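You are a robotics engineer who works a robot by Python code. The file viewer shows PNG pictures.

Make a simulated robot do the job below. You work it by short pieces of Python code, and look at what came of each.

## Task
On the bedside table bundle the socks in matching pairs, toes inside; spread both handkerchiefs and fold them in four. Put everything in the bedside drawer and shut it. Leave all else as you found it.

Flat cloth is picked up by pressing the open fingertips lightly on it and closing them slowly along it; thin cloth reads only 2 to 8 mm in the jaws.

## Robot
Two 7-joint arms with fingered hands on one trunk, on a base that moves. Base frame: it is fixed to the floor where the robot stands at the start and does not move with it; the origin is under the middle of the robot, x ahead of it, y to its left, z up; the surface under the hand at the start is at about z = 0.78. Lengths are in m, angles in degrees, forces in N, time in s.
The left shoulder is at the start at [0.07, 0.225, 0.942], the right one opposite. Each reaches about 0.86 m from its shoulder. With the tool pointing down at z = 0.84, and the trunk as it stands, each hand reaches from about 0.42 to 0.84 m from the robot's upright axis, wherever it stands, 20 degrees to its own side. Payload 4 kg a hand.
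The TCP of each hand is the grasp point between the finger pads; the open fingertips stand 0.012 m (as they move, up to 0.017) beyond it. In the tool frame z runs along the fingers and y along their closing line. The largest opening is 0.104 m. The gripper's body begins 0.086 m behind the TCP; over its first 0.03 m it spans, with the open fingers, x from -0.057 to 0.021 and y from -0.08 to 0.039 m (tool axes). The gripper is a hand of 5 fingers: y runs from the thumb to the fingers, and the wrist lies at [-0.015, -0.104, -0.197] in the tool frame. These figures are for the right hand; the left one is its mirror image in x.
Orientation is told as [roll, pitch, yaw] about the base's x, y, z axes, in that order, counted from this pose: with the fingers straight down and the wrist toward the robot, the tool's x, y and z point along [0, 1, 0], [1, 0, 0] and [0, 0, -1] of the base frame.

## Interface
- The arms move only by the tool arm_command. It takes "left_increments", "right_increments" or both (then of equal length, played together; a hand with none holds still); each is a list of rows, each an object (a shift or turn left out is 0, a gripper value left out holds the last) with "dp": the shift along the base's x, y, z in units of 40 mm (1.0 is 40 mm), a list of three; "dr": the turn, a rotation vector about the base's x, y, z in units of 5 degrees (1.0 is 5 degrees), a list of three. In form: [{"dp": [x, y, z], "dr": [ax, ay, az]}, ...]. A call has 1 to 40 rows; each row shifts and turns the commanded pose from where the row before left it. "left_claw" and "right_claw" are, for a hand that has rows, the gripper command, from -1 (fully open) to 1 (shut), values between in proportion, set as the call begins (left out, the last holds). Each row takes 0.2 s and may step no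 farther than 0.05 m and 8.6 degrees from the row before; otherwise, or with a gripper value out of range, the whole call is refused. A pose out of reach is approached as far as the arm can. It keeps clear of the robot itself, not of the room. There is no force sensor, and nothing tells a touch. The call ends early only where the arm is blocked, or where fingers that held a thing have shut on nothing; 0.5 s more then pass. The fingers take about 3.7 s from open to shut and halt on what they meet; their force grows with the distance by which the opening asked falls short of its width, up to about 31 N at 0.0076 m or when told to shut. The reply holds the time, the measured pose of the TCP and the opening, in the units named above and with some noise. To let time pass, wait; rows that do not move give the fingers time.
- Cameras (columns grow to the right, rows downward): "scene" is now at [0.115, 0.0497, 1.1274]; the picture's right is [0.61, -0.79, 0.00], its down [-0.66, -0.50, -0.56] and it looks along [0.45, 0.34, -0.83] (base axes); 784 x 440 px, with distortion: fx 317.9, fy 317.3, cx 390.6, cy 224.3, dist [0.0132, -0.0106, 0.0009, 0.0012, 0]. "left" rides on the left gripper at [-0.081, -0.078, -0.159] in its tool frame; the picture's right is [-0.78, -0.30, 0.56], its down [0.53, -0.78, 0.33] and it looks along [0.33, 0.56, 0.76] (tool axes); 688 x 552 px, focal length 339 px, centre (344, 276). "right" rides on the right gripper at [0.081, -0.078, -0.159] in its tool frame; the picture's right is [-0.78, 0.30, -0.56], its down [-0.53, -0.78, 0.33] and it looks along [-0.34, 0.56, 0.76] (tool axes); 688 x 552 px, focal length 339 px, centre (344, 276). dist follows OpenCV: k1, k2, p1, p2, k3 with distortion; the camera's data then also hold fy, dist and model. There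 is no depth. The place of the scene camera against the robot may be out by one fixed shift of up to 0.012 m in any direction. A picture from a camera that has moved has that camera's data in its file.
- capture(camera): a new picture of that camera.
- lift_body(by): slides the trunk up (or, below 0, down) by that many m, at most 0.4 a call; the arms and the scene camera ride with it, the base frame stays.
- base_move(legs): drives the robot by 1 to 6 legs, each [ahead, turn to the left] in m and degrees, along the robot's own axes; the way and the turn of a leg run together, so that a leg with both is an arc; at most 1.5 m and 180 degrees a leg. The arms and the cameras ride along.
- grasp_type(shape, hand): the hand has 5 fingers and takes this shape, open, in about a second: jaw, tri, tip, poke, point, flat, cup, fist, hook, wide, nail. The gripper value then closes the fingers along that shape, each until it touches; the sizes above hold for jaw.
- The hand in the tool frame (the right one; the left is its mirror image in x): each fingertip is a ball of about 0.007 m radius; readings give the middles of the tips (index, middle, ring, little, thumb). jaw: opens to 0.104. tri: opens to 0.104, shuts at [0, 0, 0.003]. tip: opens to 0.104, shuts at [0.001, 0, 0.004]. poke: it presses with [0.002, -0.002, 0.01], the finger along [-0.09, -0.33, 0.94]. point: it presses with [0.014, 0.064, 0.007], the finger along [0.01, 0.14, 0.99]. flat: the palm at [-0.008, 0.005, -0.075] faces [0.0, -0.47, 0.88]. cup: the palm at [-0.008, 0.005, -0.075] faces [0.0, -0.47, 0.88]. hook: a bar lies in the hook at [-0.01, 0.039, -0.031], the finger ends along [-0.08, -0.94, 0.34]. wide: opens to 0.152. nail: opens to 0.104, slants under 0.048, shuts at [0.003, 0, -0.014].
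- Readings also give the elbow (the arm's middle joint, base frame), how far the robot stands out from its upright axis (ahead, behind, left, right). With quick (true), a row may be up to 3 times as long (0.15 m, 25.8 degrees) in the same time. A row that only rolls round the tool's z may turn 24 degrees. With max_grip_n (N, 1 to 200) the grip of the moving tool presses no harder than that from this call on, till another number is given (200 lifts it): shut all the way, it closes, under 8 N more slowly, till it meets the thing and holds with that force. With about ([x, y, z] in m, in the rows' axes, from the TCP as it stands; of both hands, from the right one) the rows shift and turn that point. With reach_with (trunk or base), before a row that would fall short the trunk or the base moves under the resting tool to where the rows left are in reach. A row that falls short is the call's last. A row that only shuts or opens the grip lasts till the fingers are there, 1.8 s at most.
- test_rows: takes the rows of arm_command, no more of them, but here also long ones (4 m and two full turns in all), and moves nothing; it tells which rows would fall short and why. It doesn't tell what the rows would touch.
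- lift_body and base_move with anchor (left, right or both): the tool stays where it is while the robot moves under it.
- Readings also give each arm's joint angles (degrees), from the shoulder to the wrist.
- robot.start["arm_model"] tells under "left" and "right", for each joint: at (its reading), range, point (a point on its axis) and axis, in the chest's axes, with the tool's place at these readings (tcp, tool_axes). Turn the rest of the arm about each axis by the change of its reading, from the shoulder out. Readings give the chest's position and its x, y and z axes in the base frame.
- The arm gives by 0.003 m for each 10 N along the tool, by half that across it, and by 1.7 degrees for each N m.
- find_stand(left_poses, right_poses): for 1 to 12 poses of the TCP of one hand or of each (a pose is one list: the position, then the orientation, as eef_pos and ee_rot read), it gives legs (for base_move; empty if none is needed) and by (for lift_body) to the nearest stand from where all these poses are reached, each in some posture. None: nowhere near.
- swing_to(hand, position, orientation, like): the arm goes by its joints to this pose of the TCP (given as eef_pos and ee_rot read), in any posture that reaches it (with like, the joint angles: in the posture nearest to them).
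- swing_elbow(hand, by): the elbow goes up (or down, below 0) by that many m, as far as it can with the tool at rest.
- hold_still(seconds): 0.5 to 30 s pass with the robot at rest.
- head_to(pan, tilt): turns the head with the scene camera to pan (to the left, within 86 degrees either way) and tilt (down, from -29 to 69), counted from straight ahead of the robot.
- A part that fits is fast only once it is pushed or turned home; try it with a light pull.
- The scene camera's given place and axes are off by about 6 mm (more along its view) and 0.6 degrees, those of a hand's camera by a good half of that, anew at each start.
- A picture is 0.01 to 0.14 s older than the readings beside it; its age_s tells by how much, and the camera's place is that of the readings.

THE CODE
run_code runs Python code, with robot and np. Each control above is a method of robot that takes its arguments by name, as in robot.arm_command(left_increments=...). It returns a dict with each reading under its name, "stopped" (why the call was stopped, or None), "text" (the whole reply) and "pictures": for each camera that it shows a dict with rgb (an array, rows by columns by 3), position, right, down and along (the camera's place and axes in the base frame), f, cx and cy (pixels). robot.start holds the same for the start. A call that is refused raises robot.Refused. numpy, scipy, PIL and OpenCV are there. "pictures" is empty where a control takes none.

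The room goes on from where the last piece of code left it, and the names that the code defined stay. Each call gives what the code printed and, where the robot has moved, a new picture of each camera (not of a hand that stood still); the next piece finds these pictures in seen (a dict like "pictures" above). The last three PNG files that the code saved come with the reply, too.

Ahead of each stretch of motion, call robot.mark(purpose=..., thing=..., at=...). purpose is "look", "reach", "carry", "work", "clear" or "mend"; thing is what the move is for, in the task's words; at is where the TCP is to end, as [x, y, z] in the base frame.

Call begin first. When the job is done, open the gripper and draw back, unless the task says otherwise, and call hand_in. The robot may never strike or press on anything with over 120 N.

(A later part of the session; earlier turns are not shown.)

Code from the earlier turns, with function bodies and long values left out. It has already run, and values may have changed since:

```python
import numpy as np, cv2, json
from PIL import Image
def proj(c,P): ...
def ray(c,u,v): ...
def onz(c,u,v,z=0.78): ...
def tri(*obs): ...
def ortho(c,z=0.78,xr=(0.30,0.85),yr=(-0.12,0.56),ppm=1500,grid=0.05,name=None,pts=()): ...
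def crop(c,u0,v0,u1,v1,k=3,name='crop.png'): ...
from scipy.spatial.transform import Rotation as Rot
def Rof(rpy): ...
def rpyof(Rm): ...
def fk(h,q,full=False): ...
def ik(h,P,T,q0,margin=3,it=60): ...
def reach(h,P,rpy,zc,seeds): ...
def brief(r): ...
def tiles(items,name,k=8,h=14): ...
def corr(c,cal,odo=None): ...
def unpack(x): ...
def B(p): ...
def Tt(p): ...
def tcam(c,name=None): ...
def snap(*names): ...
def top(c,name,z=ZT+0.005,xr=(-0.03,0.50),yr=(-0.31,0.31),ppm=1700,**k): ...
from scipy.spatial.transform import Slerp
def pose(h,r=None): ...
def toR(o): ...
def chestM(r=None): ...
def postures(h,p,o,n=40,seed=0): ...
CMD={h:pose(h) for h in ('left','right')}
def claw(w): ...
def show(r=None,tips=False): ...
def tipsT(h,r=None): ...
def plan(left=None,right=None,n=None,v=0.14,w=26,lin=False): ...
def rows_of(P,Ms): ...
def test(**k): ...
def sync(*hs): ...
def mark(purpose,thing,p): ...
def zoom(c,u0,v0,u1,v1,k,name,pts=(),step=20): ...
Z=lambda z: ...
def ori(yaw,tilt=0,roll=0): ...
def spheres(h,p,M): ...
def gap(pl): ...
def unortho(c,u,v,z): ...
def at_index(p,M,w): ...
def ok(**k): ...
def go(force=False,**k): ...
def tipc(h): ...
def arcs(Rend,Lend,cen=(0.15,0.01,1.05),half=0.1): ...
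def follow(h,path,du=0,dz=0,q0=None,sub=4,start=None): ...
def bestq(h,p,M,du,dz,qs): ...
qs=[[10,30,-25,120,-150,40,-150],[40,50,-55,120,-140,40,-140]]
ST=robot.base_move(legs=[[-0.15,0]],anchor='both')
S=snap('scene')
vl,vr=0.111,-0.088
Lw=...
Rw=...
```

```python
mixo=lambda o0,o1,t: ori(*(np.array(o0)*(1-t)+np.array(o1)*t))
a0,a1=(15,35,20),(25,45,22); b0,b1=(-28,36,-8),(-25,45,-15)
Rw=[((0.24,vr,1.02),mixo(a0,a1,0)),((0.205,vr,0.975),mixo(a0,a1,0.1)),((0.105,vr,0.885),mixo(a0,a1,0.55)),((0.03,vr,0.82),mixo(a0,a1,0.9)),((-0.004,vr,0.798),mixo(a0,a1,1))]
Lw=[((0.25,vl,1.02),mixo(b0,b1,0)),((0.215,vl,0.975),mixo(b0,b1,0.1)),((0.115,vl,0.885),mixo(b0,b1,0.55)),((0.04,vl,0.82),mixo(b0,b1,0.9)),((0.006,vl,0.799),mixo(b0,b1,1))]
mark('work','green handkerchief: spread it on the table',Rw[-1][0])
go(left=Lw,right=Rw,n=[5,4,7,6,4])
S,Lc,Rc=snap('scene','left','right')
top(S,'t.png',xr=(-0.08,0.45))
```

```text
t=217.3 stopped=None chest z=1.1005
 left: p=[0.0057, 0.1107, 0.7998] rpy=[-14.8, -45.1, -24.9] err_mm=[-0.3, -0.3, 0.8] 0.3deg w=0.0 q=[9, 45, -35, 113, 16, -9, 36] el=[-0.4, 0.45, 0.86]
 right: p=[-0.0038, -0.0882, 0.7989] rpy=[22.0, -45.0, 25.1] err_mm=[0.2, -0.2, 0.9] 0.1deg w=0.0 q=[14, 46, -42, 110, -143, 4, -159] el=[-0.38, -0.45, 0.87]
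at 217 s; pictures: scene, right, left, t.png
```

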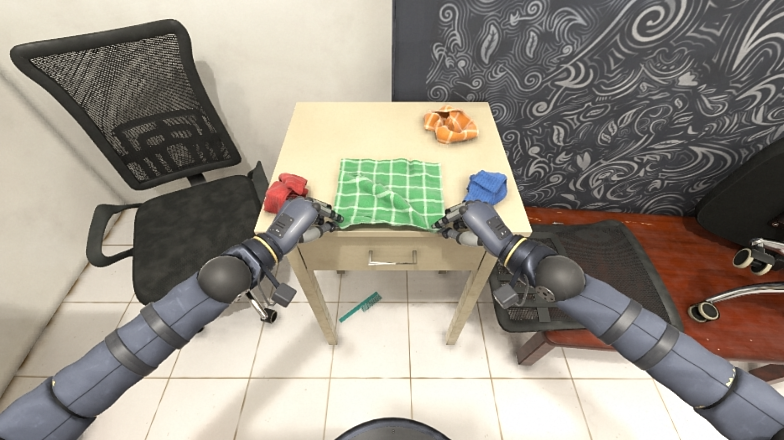

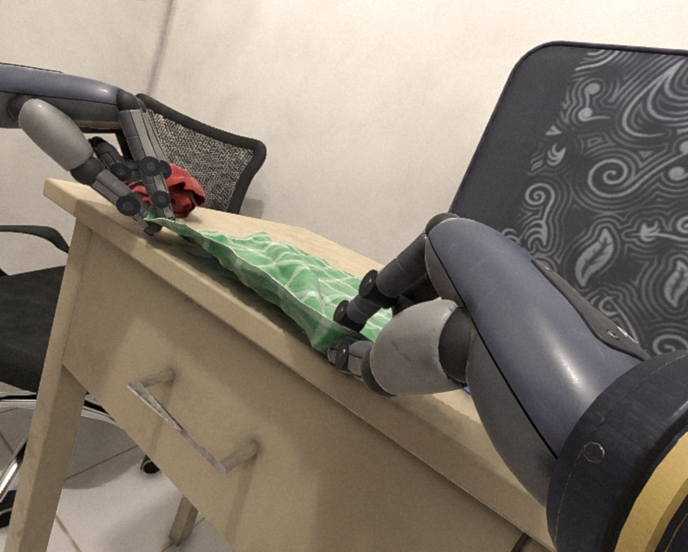

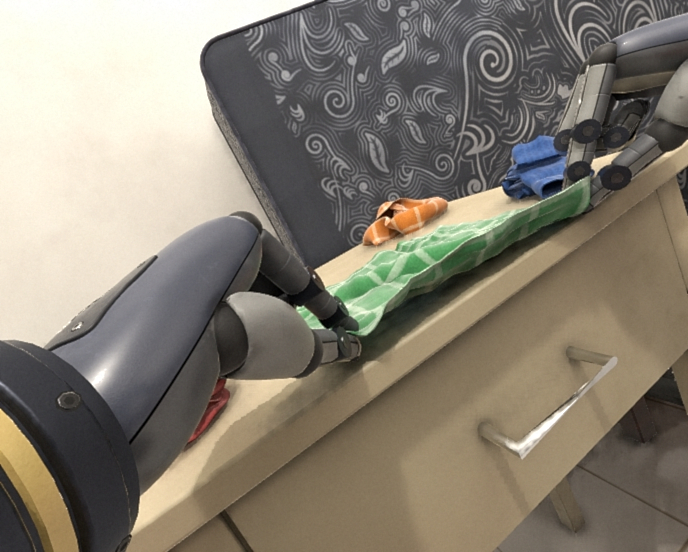

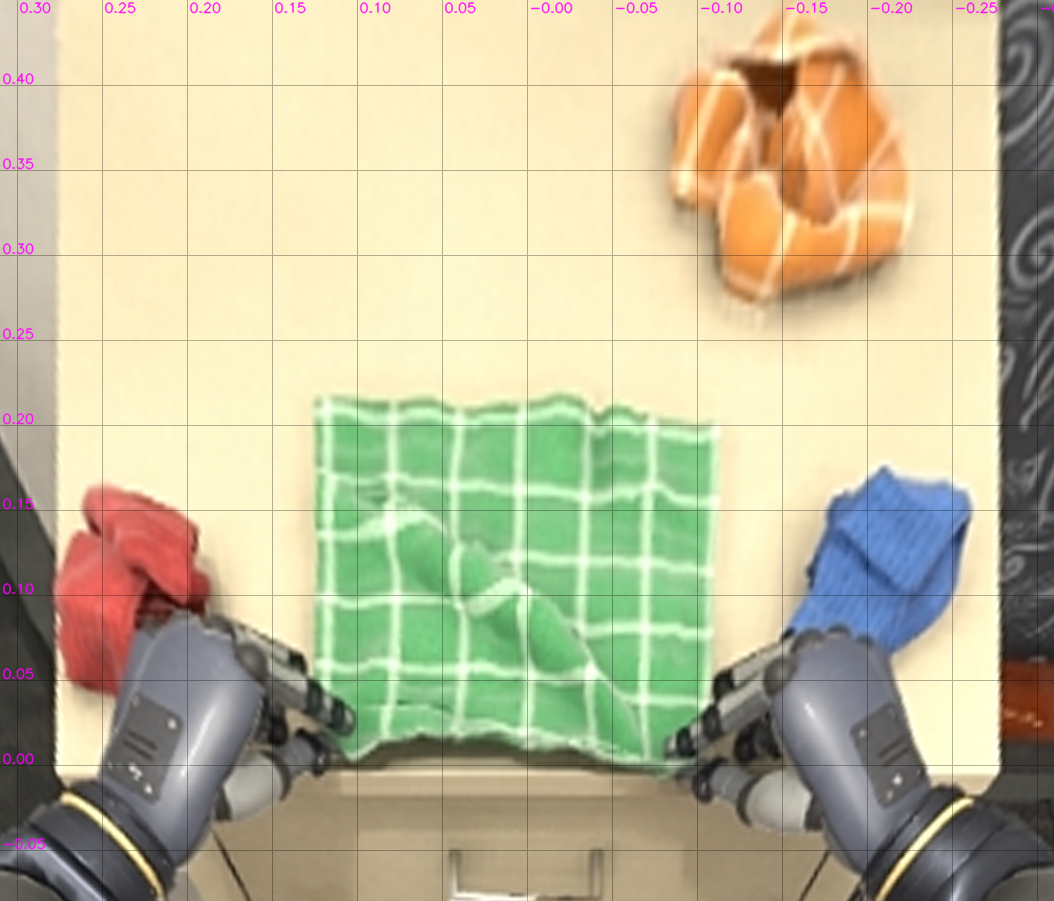

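```python
edge=[(0,v,0.78) for v in (0.27,0.2,0.1,0.05,0,-0.05,-0.1,-0.2)]
zoom(Lc,290,120,688,400,3,'l.png',pts=edge)
zoom(Rc,30,150,400,420,3,'r.png',pts=edge)
zoom(S,315,145,470,250,7,'s.png',pts=edge)
```

```text
at 217 s; pictures: l.png, r.png, s.png
```

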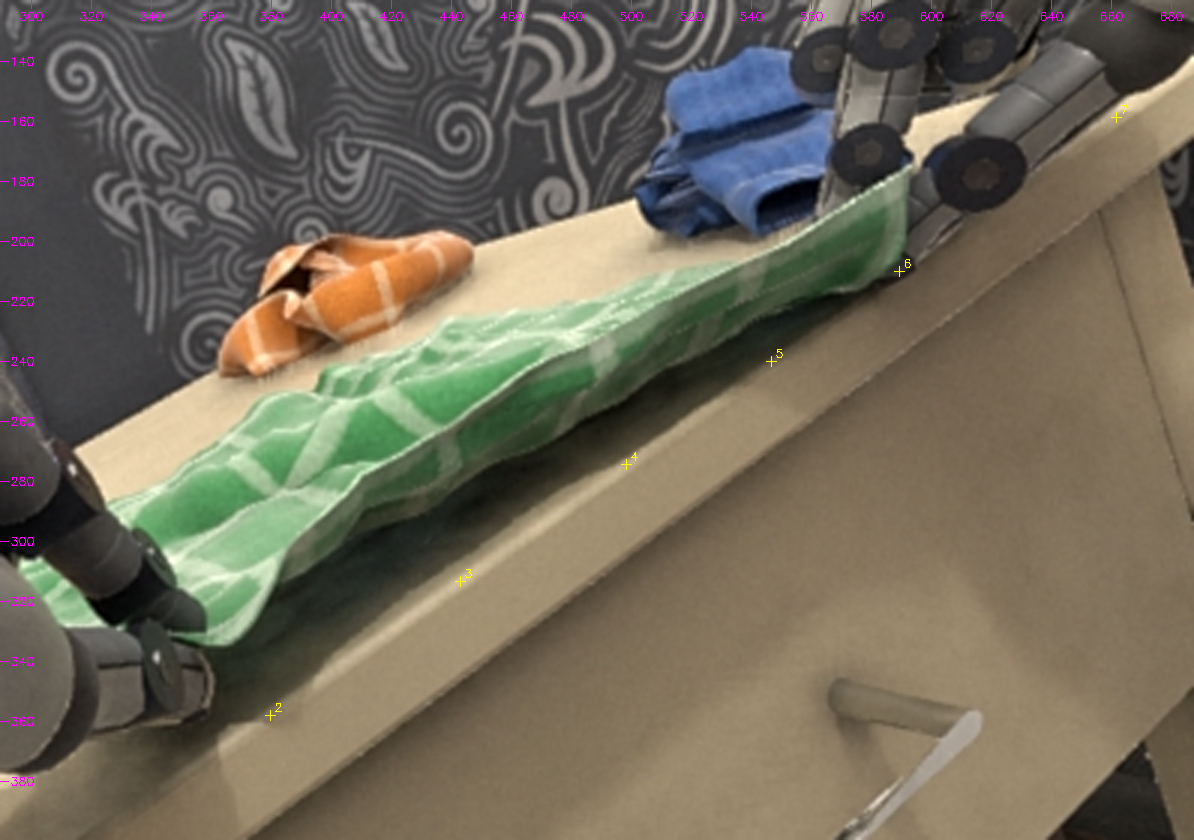

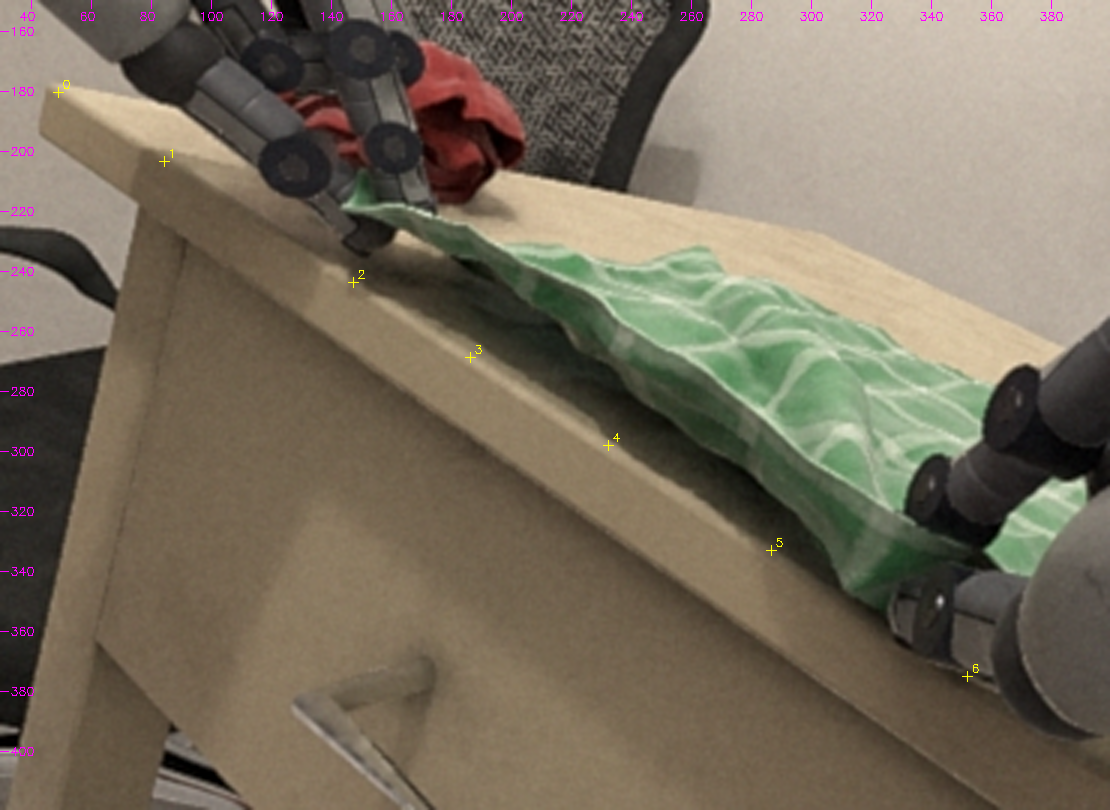

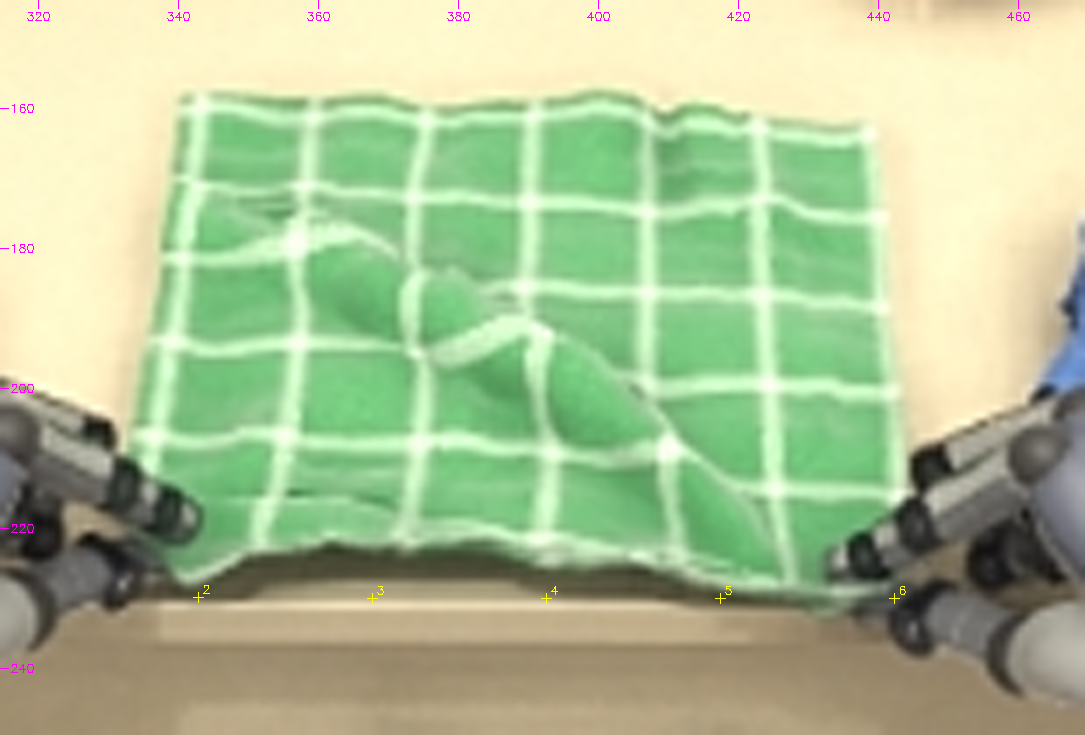

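```python
go(left=[((-0.015,vl+0.004,0.793),None)],right=[((-0.008,vr,0.794),None)],n=[3],quiet=True)
mark('clear','green handkerchief: let it lie spread',(-0.024,vr-0.008,0.786))
go(left=[((-0.017,vl+0.005,0.792),None),((-0.026,vl+0.008,0.787),None)],right=[((-0.012,vr-0.002,0.793),None),((-0.026,vr-0.008,0.787),None)],n=[4,6],lw=0.06,rw=0.06,grip=200,tips=True)
S,Lc,Rc=snap('scene','left','right')
top(S,'t.png',xr=(-0.08,0.3),ppm=1900)
```

```text
t=222.0 stopped=None chest z=1.1005
 left: p=[-0.0259, 0.1185, 0.7871] rpy=[-14.8, -45.1, -24.9] err_mm=[0.1, -0.5, 0.1] 0.3deg w=0.0598 q=[1, 46, -30, 116, 14, -7, 36] el=[-0.43, 0.45, 0.86]
    tips [[0.0003, 0.0377, 0.0034], [0.0097, -0.0042, -0.0468], [0.0257, -0.0074, -0.0546], [0.0362, -0.009, -0.0619], [0.0007, -0.0379, 0.0028]] low z [0.8044, 0.8073, 0.8075, 0.8094, 0.7512]
 right: p=[-0.026, -0.096, 0.788] rpy=[22.0, -45.0, 25.1] err_mm=[0.0, -0.0, 1.0] 0.1deg w=0.0598 q=[9, 47, -40, 112, -144, 2, -159] el=[-0.4, -0.46, 0.87]
    tips [[0.0, 0.0375, 0.0037], [-0.0091, -0.0043, -0.047], [-0.0241, -0.0065, -0.0551], [-0.0369, -0.0079, -0.0622], [0.0001, -0.0389, 0.0032]] low z [0.8051, 0.8064, 0.8061, 0.8064, 0.7514]
at 222 s; pictures: scene, right, left, t.png
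```

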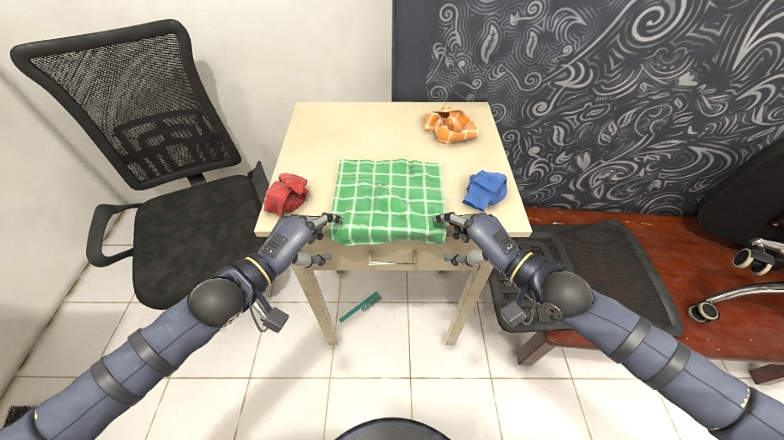

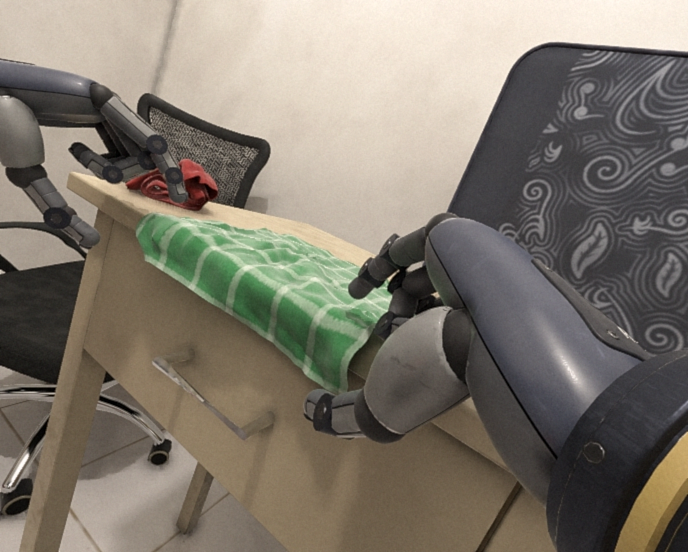

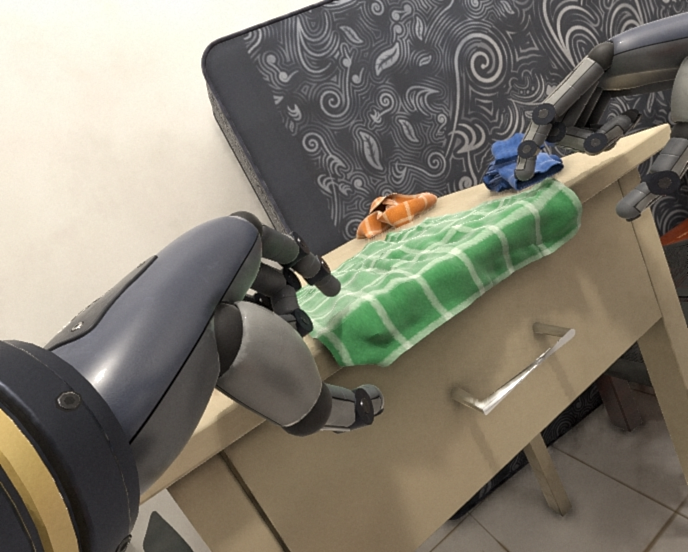

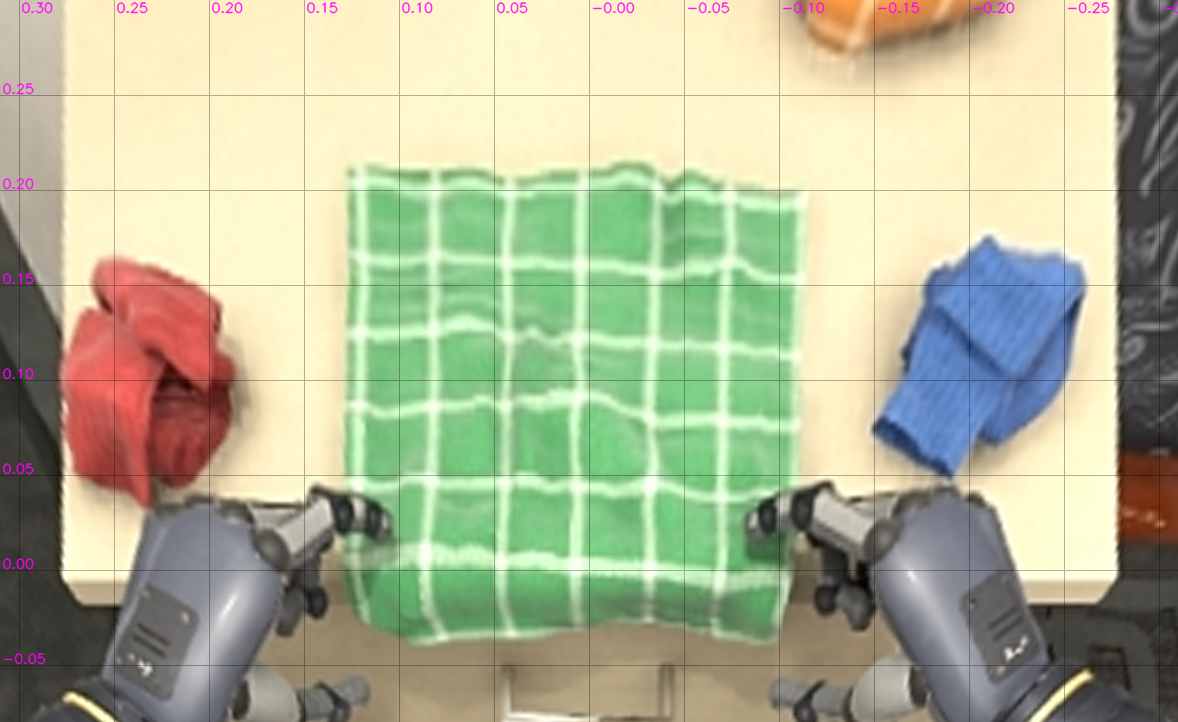

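```python
zoom(Lc,290,160,640,440,3,'l.png')
zoom(Rc,60,170,400,450,3,'r.png')
zoom(S,310,190,475,275,7,'s.png')
```

```text
at 222 s; pictures: l.png, r.png, s.png
```

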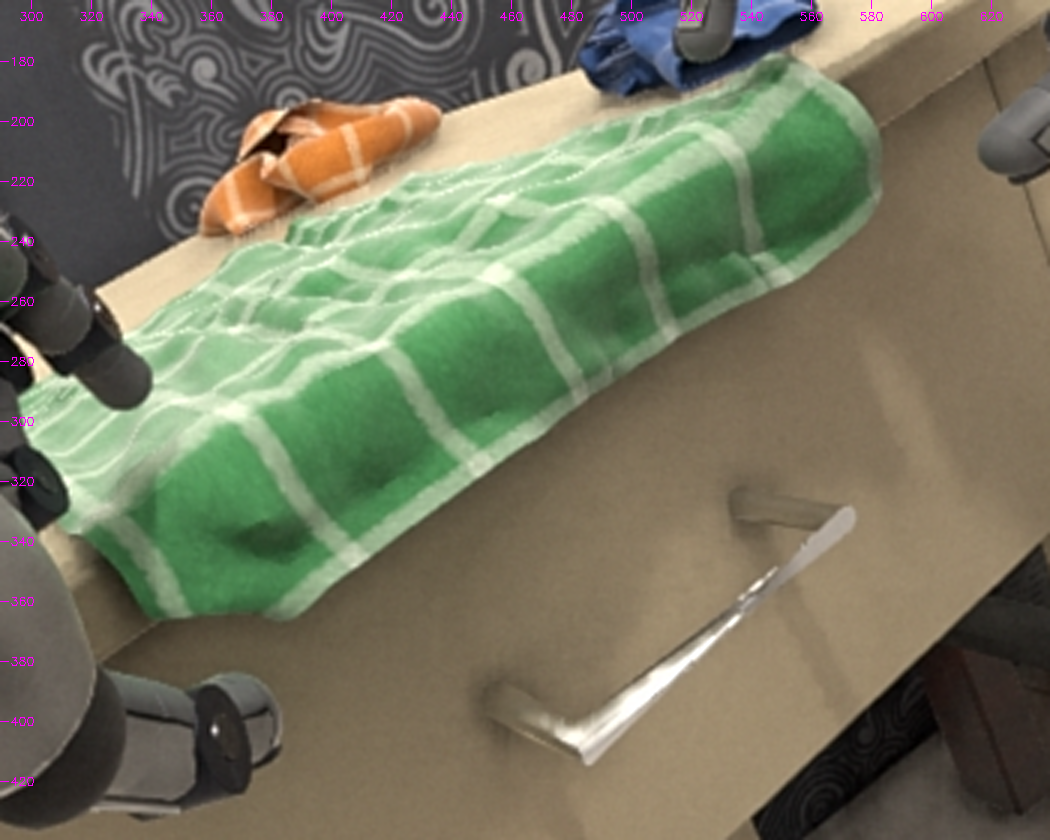

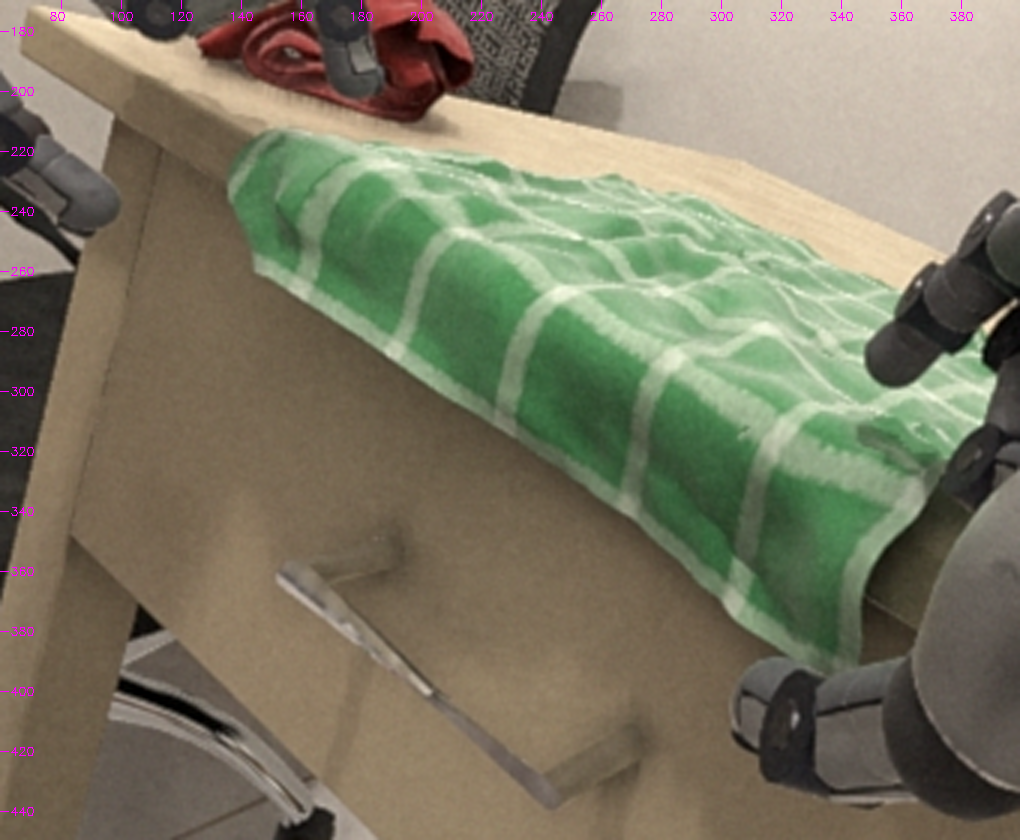

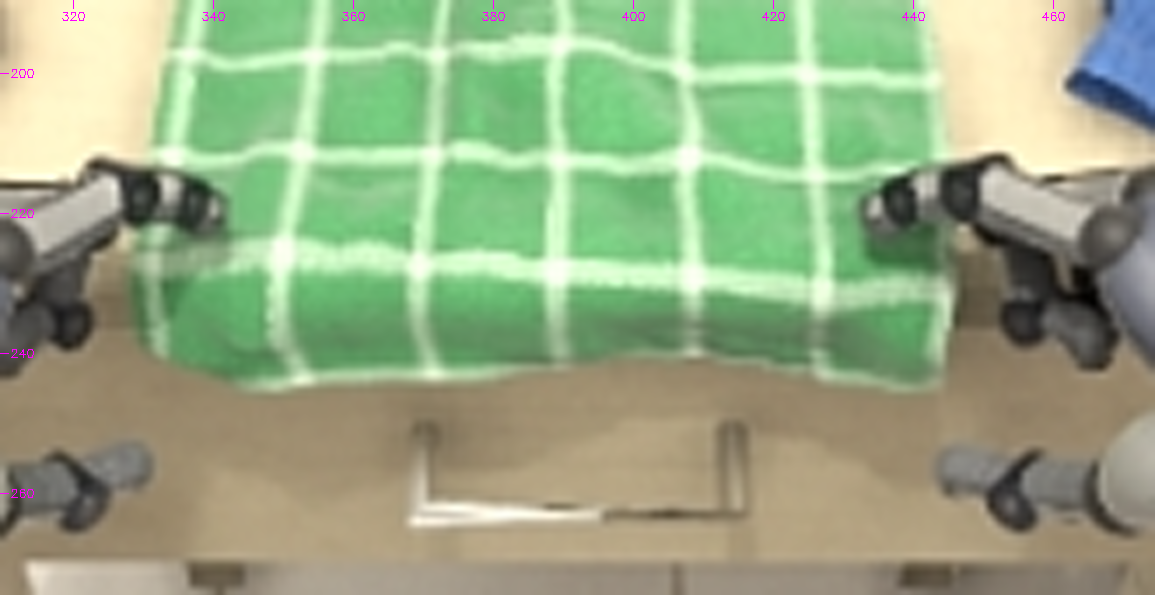

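```python
for nm,o in dict(Lcorner=((S,332,241),(Lc,346,366),(Rc,137,234)),Lknee=((S,346,245),(Lc,386,366),(Rc,146,259)),s1=((S,353,244),(Lc,407,345),(Rc,160,266)),s2=((S,371,243),(Lc,449,314),(Rc,192,287)),s3=((S,390,241),(Lc,484,290),(Rc,228,311)),s4=((S,409,240),(Lc,513,269),(Rc,270,337)),s5=((S,427,243),(Lc,548,250),(Rc,305,368)),Rcorner=((S,443,244),(Lc,581,225)),
  c1=((S,350,226),(Lc,368,297),(Rc,180,223)),c5=((S,427,232),(Lc,531,204),(Rc,320,312)),c6=((S,444,231),(Lc,558,184),(Rc,366,336)),c0=((S,331,226),(Lc,326,331)),
  hL=((S,369,264),(Lc,486,411),(Rc,154,361)),hR=((S,416,263),(Lc,572,333),(Rc,244,436)),pL=((S,370,251),(Lc,456,393),(Rc,188,353)),pR=((S,414,251),(Lc,537,327),(Rc,270,415))).items():
    p,e=tri(*o); print(nm,p.round(4),e)
print(tipsT('left')[[0,4]].round(4),tipsT('right')[[0,4]].round(4))
```

```text
Lcorner [-0.0147  0.1227  0.7668] [0.0028, 0.0017, 0.0019]
Lknee [-0.0158  0.0987  0.7524] [0.0038, 0.0031, 0.0016]
s1 [-0.0153  0.0813  0.7549] [0.0016, 0.0012, 0.0008]
s2 [-0.0129  0.0432  0.7544] [0.0014, 0.0008, 0.001]
s3 [-0.0077  0.0049  0.7519] [0.0003, 0.0002, 0.0002]
s4 [-0.0017 -0.034   0.749 ] [0.001, 0.0007, 0.0007]
s5 [-0.0062 -0.071   0.7464] [0.0021, 0.0015, 0.001]
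Rcorner [-0.0138 -0.1035  0.7516] [0.0006, 0.0006]
c1 [-0.0017  0.0858  0.7932] [0.0021, 0.0008, 0.0019]
c5 [-0.0093 -0.0675  0.7881] [0.0013, 0.0012, 0.0004]
c6 [-0.0087 -0.1015  0.7898] [0.0008, 0.0009, 0.0006]
c0 [0.0032 0.1223 0.7881] [0.0008, 0.0008]
hL [-0.0195  0.0521  0.6818] [0.0013, 0.0007, 0.0013]
hR [-0.016  -0.0515  0.6807] [0.0019, 0.0011, 0.0013]
pL [0.0133 0.0512 0.6825] [0.0007, 0.0005, 0.0003]
pR [ 0.0141 -0.0488  0.6827] [0.0013, 0.001, 0.0015]
[[ 1.000e-04  1.058e-01  8.114e-01]
 [-4.840e-02  1.289e-01  7.582e-01]] [[-3.000e-04 -8.250e-02  8.121e-01]
 [-4.960e-02 -1.056e-01  7.584e-01]]
at 222 s; pictures: none, as the robot has not moved
```

```python
def enh(im,g=0.75): return (255*(im/255.)**g).astype(np.uint8)
def avg(name,n=4):
    cs=[snap(name) for _ in range(n)]; c=cs[-1]; c['rgb']=np.mean([x['rgb'].astype(float) for x in cs],0).round().astype(np.uint8); return c
S,Lc,Rc=avg('scene'),avg('left'),avg('right')
a=zoom(Lc,300,290,420,390,6,None);b=zoom(Rc,110,195,210,295,6,None)
Image.fromarray(enh(np.hstack([a,b]))).save('l.png')
a=zoom(Lc,510,170,610,270,6,None);b=zoom(Rc,280,300,400,400,6,None)
Image.fromarray(enh(np.hstack([a,b]))).save('r.png')
```

```text
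at 223 s; pictures: l.png, r.png
```

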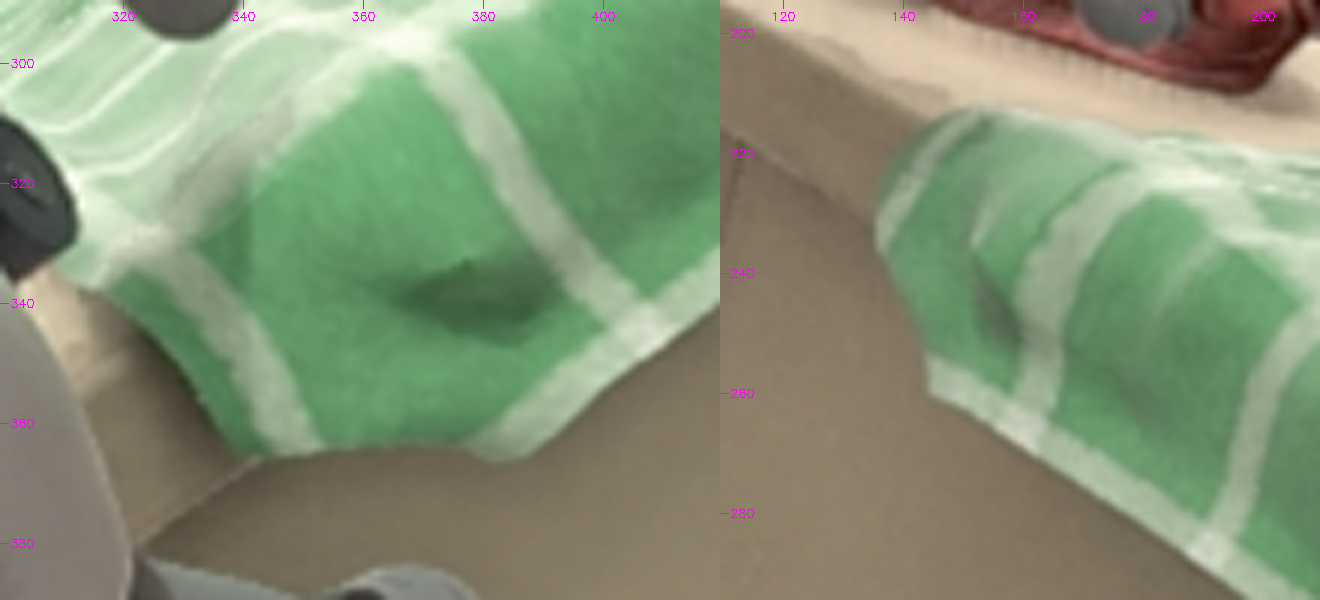

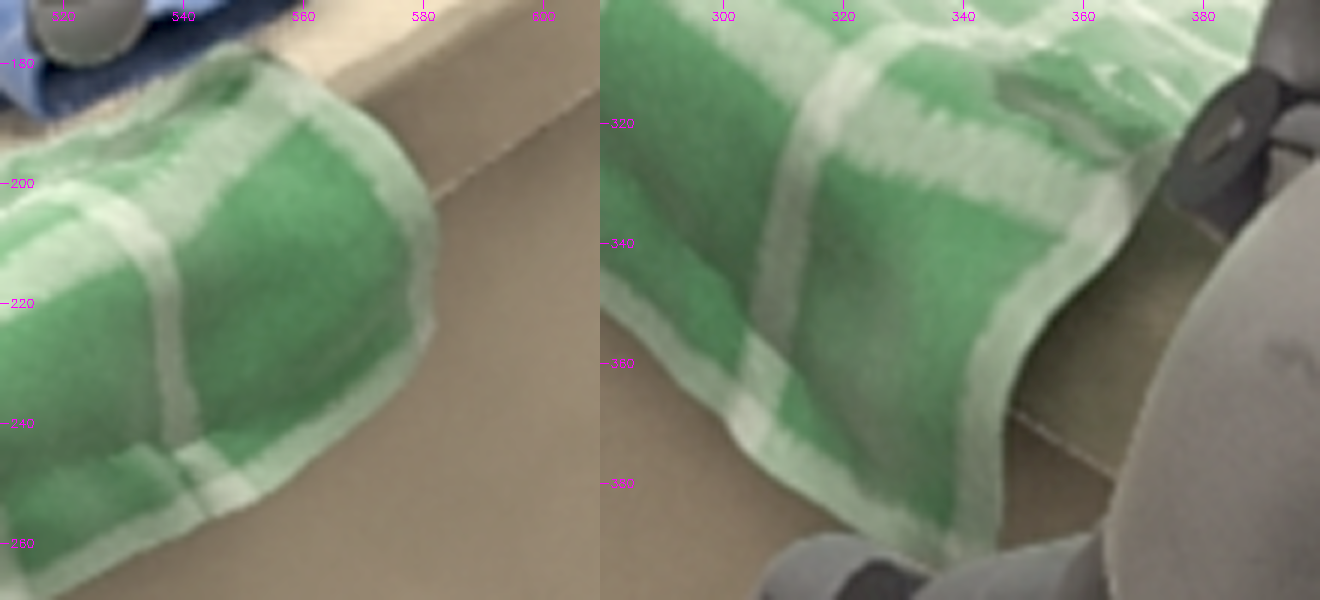

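```python
print('underside',[tri((Lc,*a),(S,*b))[0].round(3) for a,b in []])
# table underside edge from the left camera: intersect with plane u=-0.004
for c,uv in ((Lc,(341,367)),(Lc,(585,203)),(Rc,(350,369)),(Rc,(125,226))):
    o,d=ray(c,*uv); print((o+d*(-0.004-o[0])/d[0]).round(4))
def at_thumb(p,M,w): return np.asarray(p,float)-M@np.array([0,-w/2-0.008,0.003])
def clr(p):  # distance of a point to table top slab and drawer front
    d1=np.linalg.norm([max(-0.004-p[0],0),max(p[2]-0.781,0.759-p[2],0)]); d2=np.linalg.norm([max(0.013-p[0],0),max(p[2]-0.76,0)]); return min(d1,d2)
def scoop(h,v0,v1,o,hem=0.0):
    M=ori(*o); M0=CMD[h][1]; Mh=Slerp([0,1],Rot.from_matrix([M0,M]))(0.75).as_matrix()
    P=[((-0.04,v0*1.08,0.738+hem),Mh),((-0.018,v0*1.03,0.733+hem),M),((-0.002,v0,0.736+hem),M),((-0.009,v0,0.749),M),((-0.024,(v0+v1)/2,0.758),M),((-0.034,v1,0.76),M)]
    return [(at_thumb(p,m,0.06),m) for p,m in P]
for ol,orr in [((-18,68,-12),(18,68,14)),((-20,65,-10),(20,65,15)),((-10,65,-20),(10,65,22)),((-25,62,-10),(25,62,12))]:
    Lw=scoop('left',0.092,0.112,ol,0.003); Rw=scoop('right',-0.086,-0.092,orr)
    print(ol,orr,ok(left=Lw,right=Rw,n=[5,3,3,2,2,2]))
    for h,W_ in (('left',Lw),('right',Rw)):
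        tp=np.array(ST[h+'_fingertips']); print('   ',h,np.round([min(clr(p+M@t) for p,M in W_) for t in tp],3))
```

```text
underside []
[-0.004   0.1255  0.764 ]
[-0.004  -0.1292  0.7613]
[-0.004  -0.0995  0.7631]
[-0.004   0.1559  0.7633]
(-18, 68, -12) (18, 68, 14) (True, 'every row is in reach', np.float64(0.137))
    left [0.025 0.022 0.021 0.023 0.011]
    right [0.022 0.021 0.02  0.02  0.012]
(-20, 65, -10) (20, 65, 15) (True, 'every row is in reach', np.float64(0.135))
    left [0.023 0.021 0.02  0.021 0.011]
    right [0.02  0.017 0.016 0.014 0.012]
(-10, 65, -20) (10, 65, 22) (True, 'every row is in reach', np.float64(0.14))
    left [0.023 0.02  0.019 0.02  0.011]
    right [0.02  0.018 0.017 0.017 0.012]
(-25, 62, -10) (25, 62, 12) (True, 'every row is in reach', np.float64(0.132))
    left [0.022 0.017 0.015 0.016 0.011]
    right [0.018 0.015 0.013 0.012 0.012]
at 223 s; pictures: scene
```

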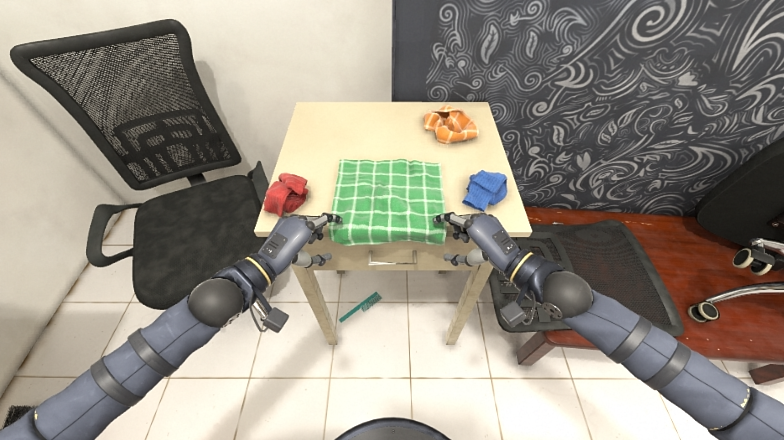

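```python
def scoop(h,v0,v1,o,hem=0.0):
    M=ori(*o); M0=CMD[h][1]; Mh=Slerp([0,1],Rot.from_matrix([M0,M]))(0.75).as_matrix()
    P=[((-0.04,v0*1.08,0.738+hem),Mh),((-0.018,v0*1.03,0.733+hem),M),((-0.002,v0,0.736+hem),M),((-0.007,v0,0.748),M),((-0.019,(v0+v1)/2,0.757),M),((-0.027,v1,0.765),M)]
    return [(at_thumb(p,m,0.06),m) for p,m in P]
Lw=scoop('left',0.092,0.112,(-18,68,-12),0.003); Rw=scoop('right',-0.086,-0.091,(18,68,14))
mark('reach','green handkerchief: near corners',Rw[-1][0])
go(left=Lw,right=Rw,n=[5,3,3,2,2,3],tips=True)
S,Lc,Rc=snap('scene','left','right')
zoom(S,300,170,485,280,6,'s.png')
```

```text
t=226.6 stopped=None chest z=1.1005
 left: p=[-0.0165, 0.1085, 0.8013] rpy=[-12.1, -68.1, -17.9] err_mm=[-0.6, -0.6, -0.0] 0.1deg w=0.0598 q=[-11, 22, -18, 108, 1, 16, 22] el=[-0.49, 0.34, 0.8]
    tips [[0.0003, 0.0377, 0.0034], [0.0097, -0.0042, -0.0468], [0.0257, -0.0074, -0.0546], [0.0362, -0.009, -0.0619], [0.0007, -0.0379, 0.0028]] low z [0.828, 0.8067, 0.8053, 0.8057, 0.7581]
 right: p=[-0.0158, -0.0885, 0.8021] rpy=[13.9, -68.0, 18.0] err_mm=[-0.0, -0.3, 0.8] 0.1deg w=0.0598 q=[-7, 25, -25, 107, -162, -16, -174] el=[-0.47, -0.36, 0.8]
    tips [[0.0, 0.0375, 0.0037], [-0.0091, -0.0043, -0.047], [-0.0249, -0.0084, -0.0557], [-0.0361, -0.008, -0.0623], [0.0001, -0.0389, 0.0032]] low z [0.8285, 0.8074, 0.8053, 0.8071, 0.7579]
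at 227 s; pictures: scene, right, left, s.png
```

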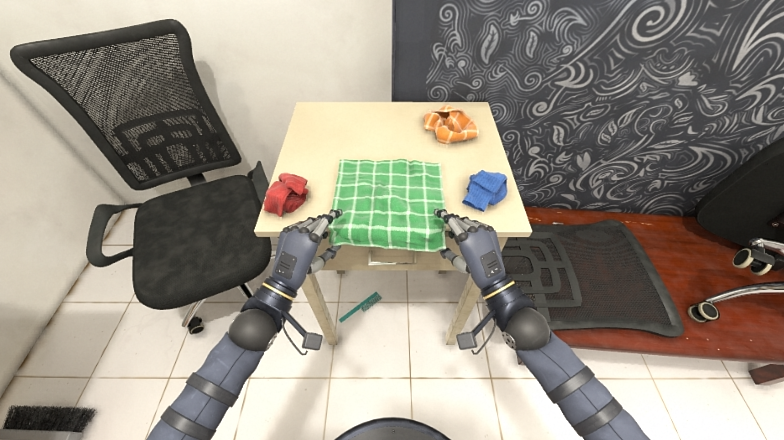

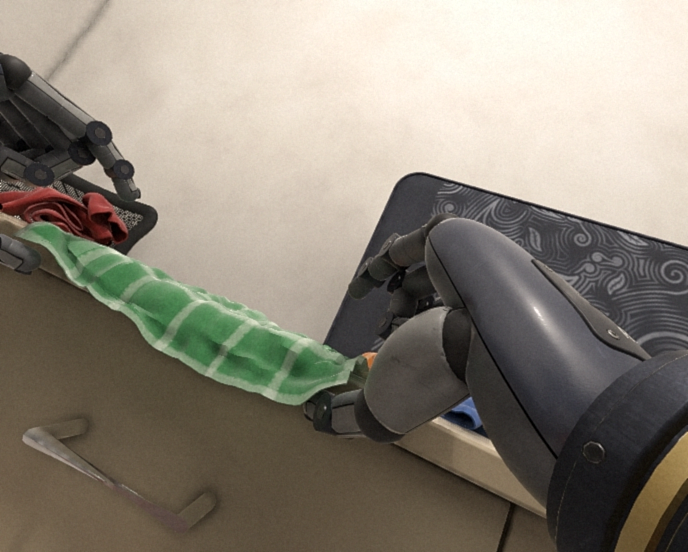

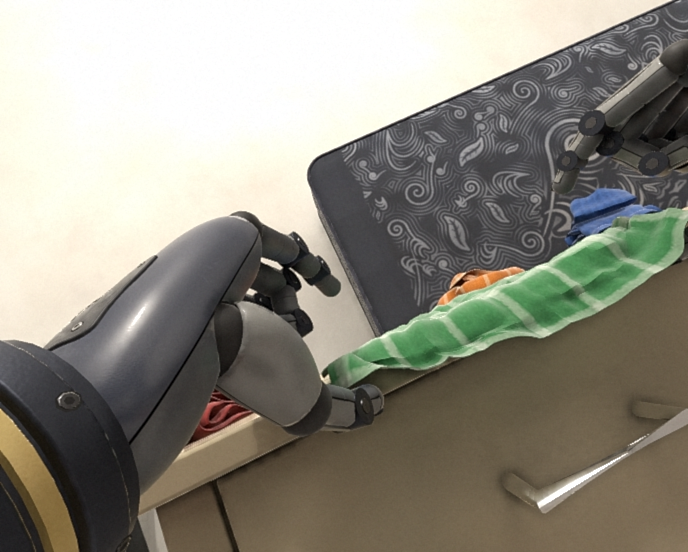

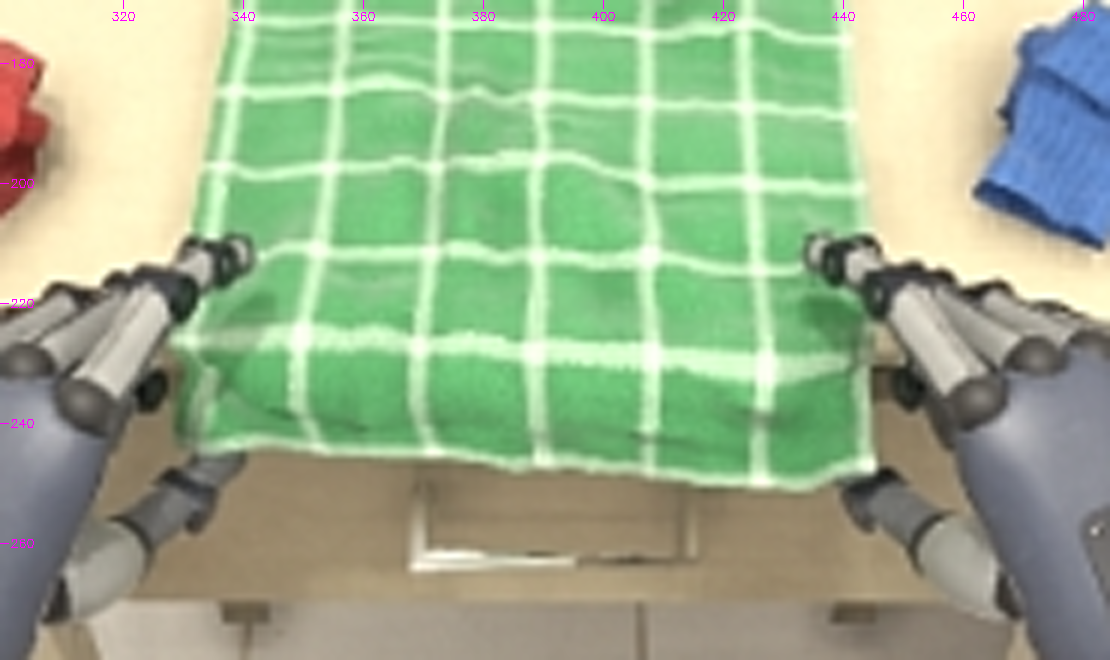

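```python
S,Lc,Rc=avg('scene'),avg('left'),avg('right')
tl,tr=tipsT('left')[4],tipsT('right')[4]
a=zoom(Lc,305,330,425,440,5,None,pts=[tl]);b=zoom(Rc,0,195,120,305,5,None,pts=[tl])
Image.fromarray(enh(np.hstack([a,b]))).save('l.png')
a=zoom(Rc,265,330,385,440,5,None,pts=[tr]);b=zoom(S,315,220,355,264,12.5,None,pts=[tl]);c=zoom(S,420,220,460,264,12.5,None,pts=[tr])
Image.fromarray(enh(np.hstack([a,b,c]))).save('r.png')
print(tl,tr)
```

```text
[-0.02736034  0.11210466  0.76505911] [-0.02723271 -0.09124744  0.76487791]
at 227 s; pictures: l.png, r.png
```

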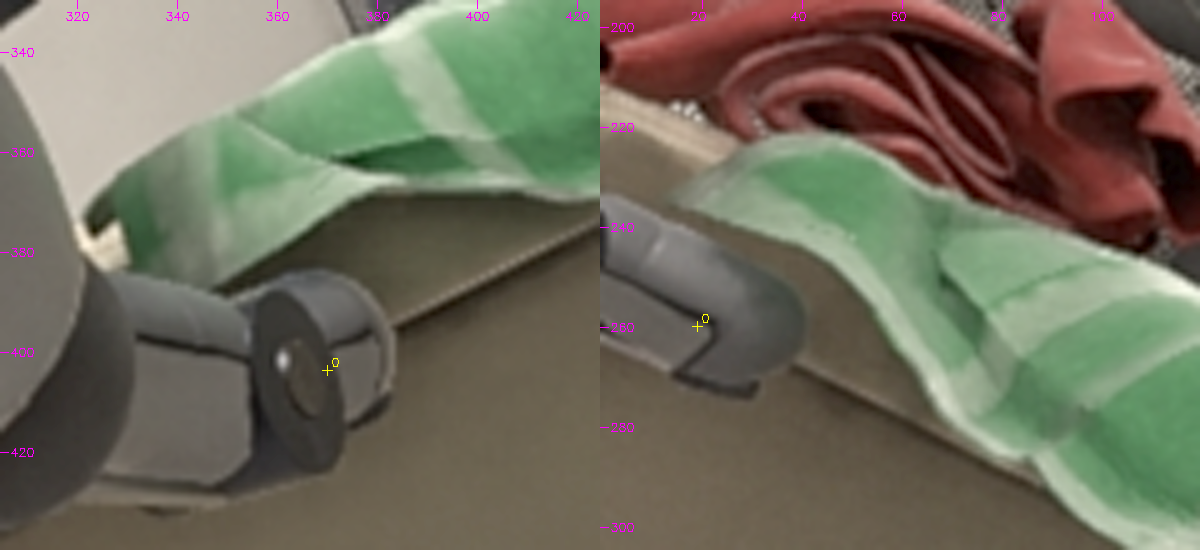

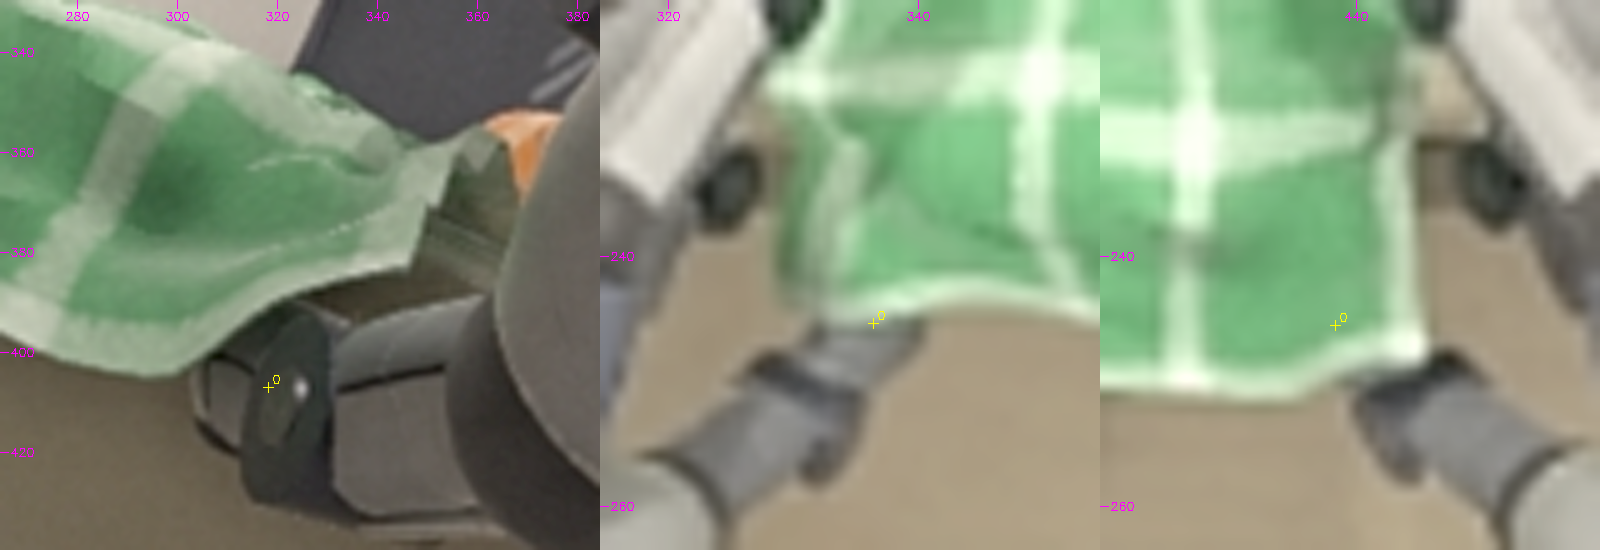

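```python
print(tri((Lc,380,367),(Rc,48,246),(S,346,242)))
go(left=[((-0.023,0.111,0.79),None)],right=[((-0.027,-0.091,0.788),None)],n=[11],lw=0,rw=0,grip=12,tips=True)
S,Lc,Rc=snap('scene','left','right')
zoom(S,300,140,485,280,6,'s.png')
top(S,'t.png',xr=(-0.08,0.3),yr=(-0.2,0.2),ppm=2400)
```

```text
(array([-0.02936002,  0.0958089 ,  0.77950817]), [0.0036, 0.0013, 0.0045])
t=231.9 stopped=None chest z=1.1005
 left: p=[-0.0229, 0.1101, 0.7904] rpy=[-12.0, -68.1, -18.0] err_mm=[0.1, -0.9, 0.4] 0.1deg w=0.0 q=[-12, 22, -18, 107, 1, 18, 21] el=[-0.5, 0.34, 0.8]
    tips [[-0.0042, 0.0055, 0.005], [0.0091, -0.0021, -0.0589], [0.0248, -0.004, -0.0667], [0.0369, -0.0062, -0.071], [-0.0016, -0.0062, 0.0029]] low z [0.787, 0.8022, 0.8021, 0.8007, 0.7767]
 right: p=[-0.0268, -0.091, 0.7888] rpy=[13.9, -68.1, 17.9] err_mm=[0.2, -0.0, 0.8] 0.2deg w=0.0 q=[-8, 25, -26, 106, -162, -19, -174] el=[-0.48, -0.36, 0.8]
    tips [[0.0019, 0.0044, 0.0037], [-0.0096, -0.0018, -0.06], [-0.0251, -0.0034, -0.0661], [-0.0369, -0.0062, -0.0713], [-0.0018, -0.0092, 0.0039]] low z [0.7847, 0.801, 0.8003, 0.7986, 0.7717]
at 232 s; pictures: scene, right, left, s.png, t.png
```

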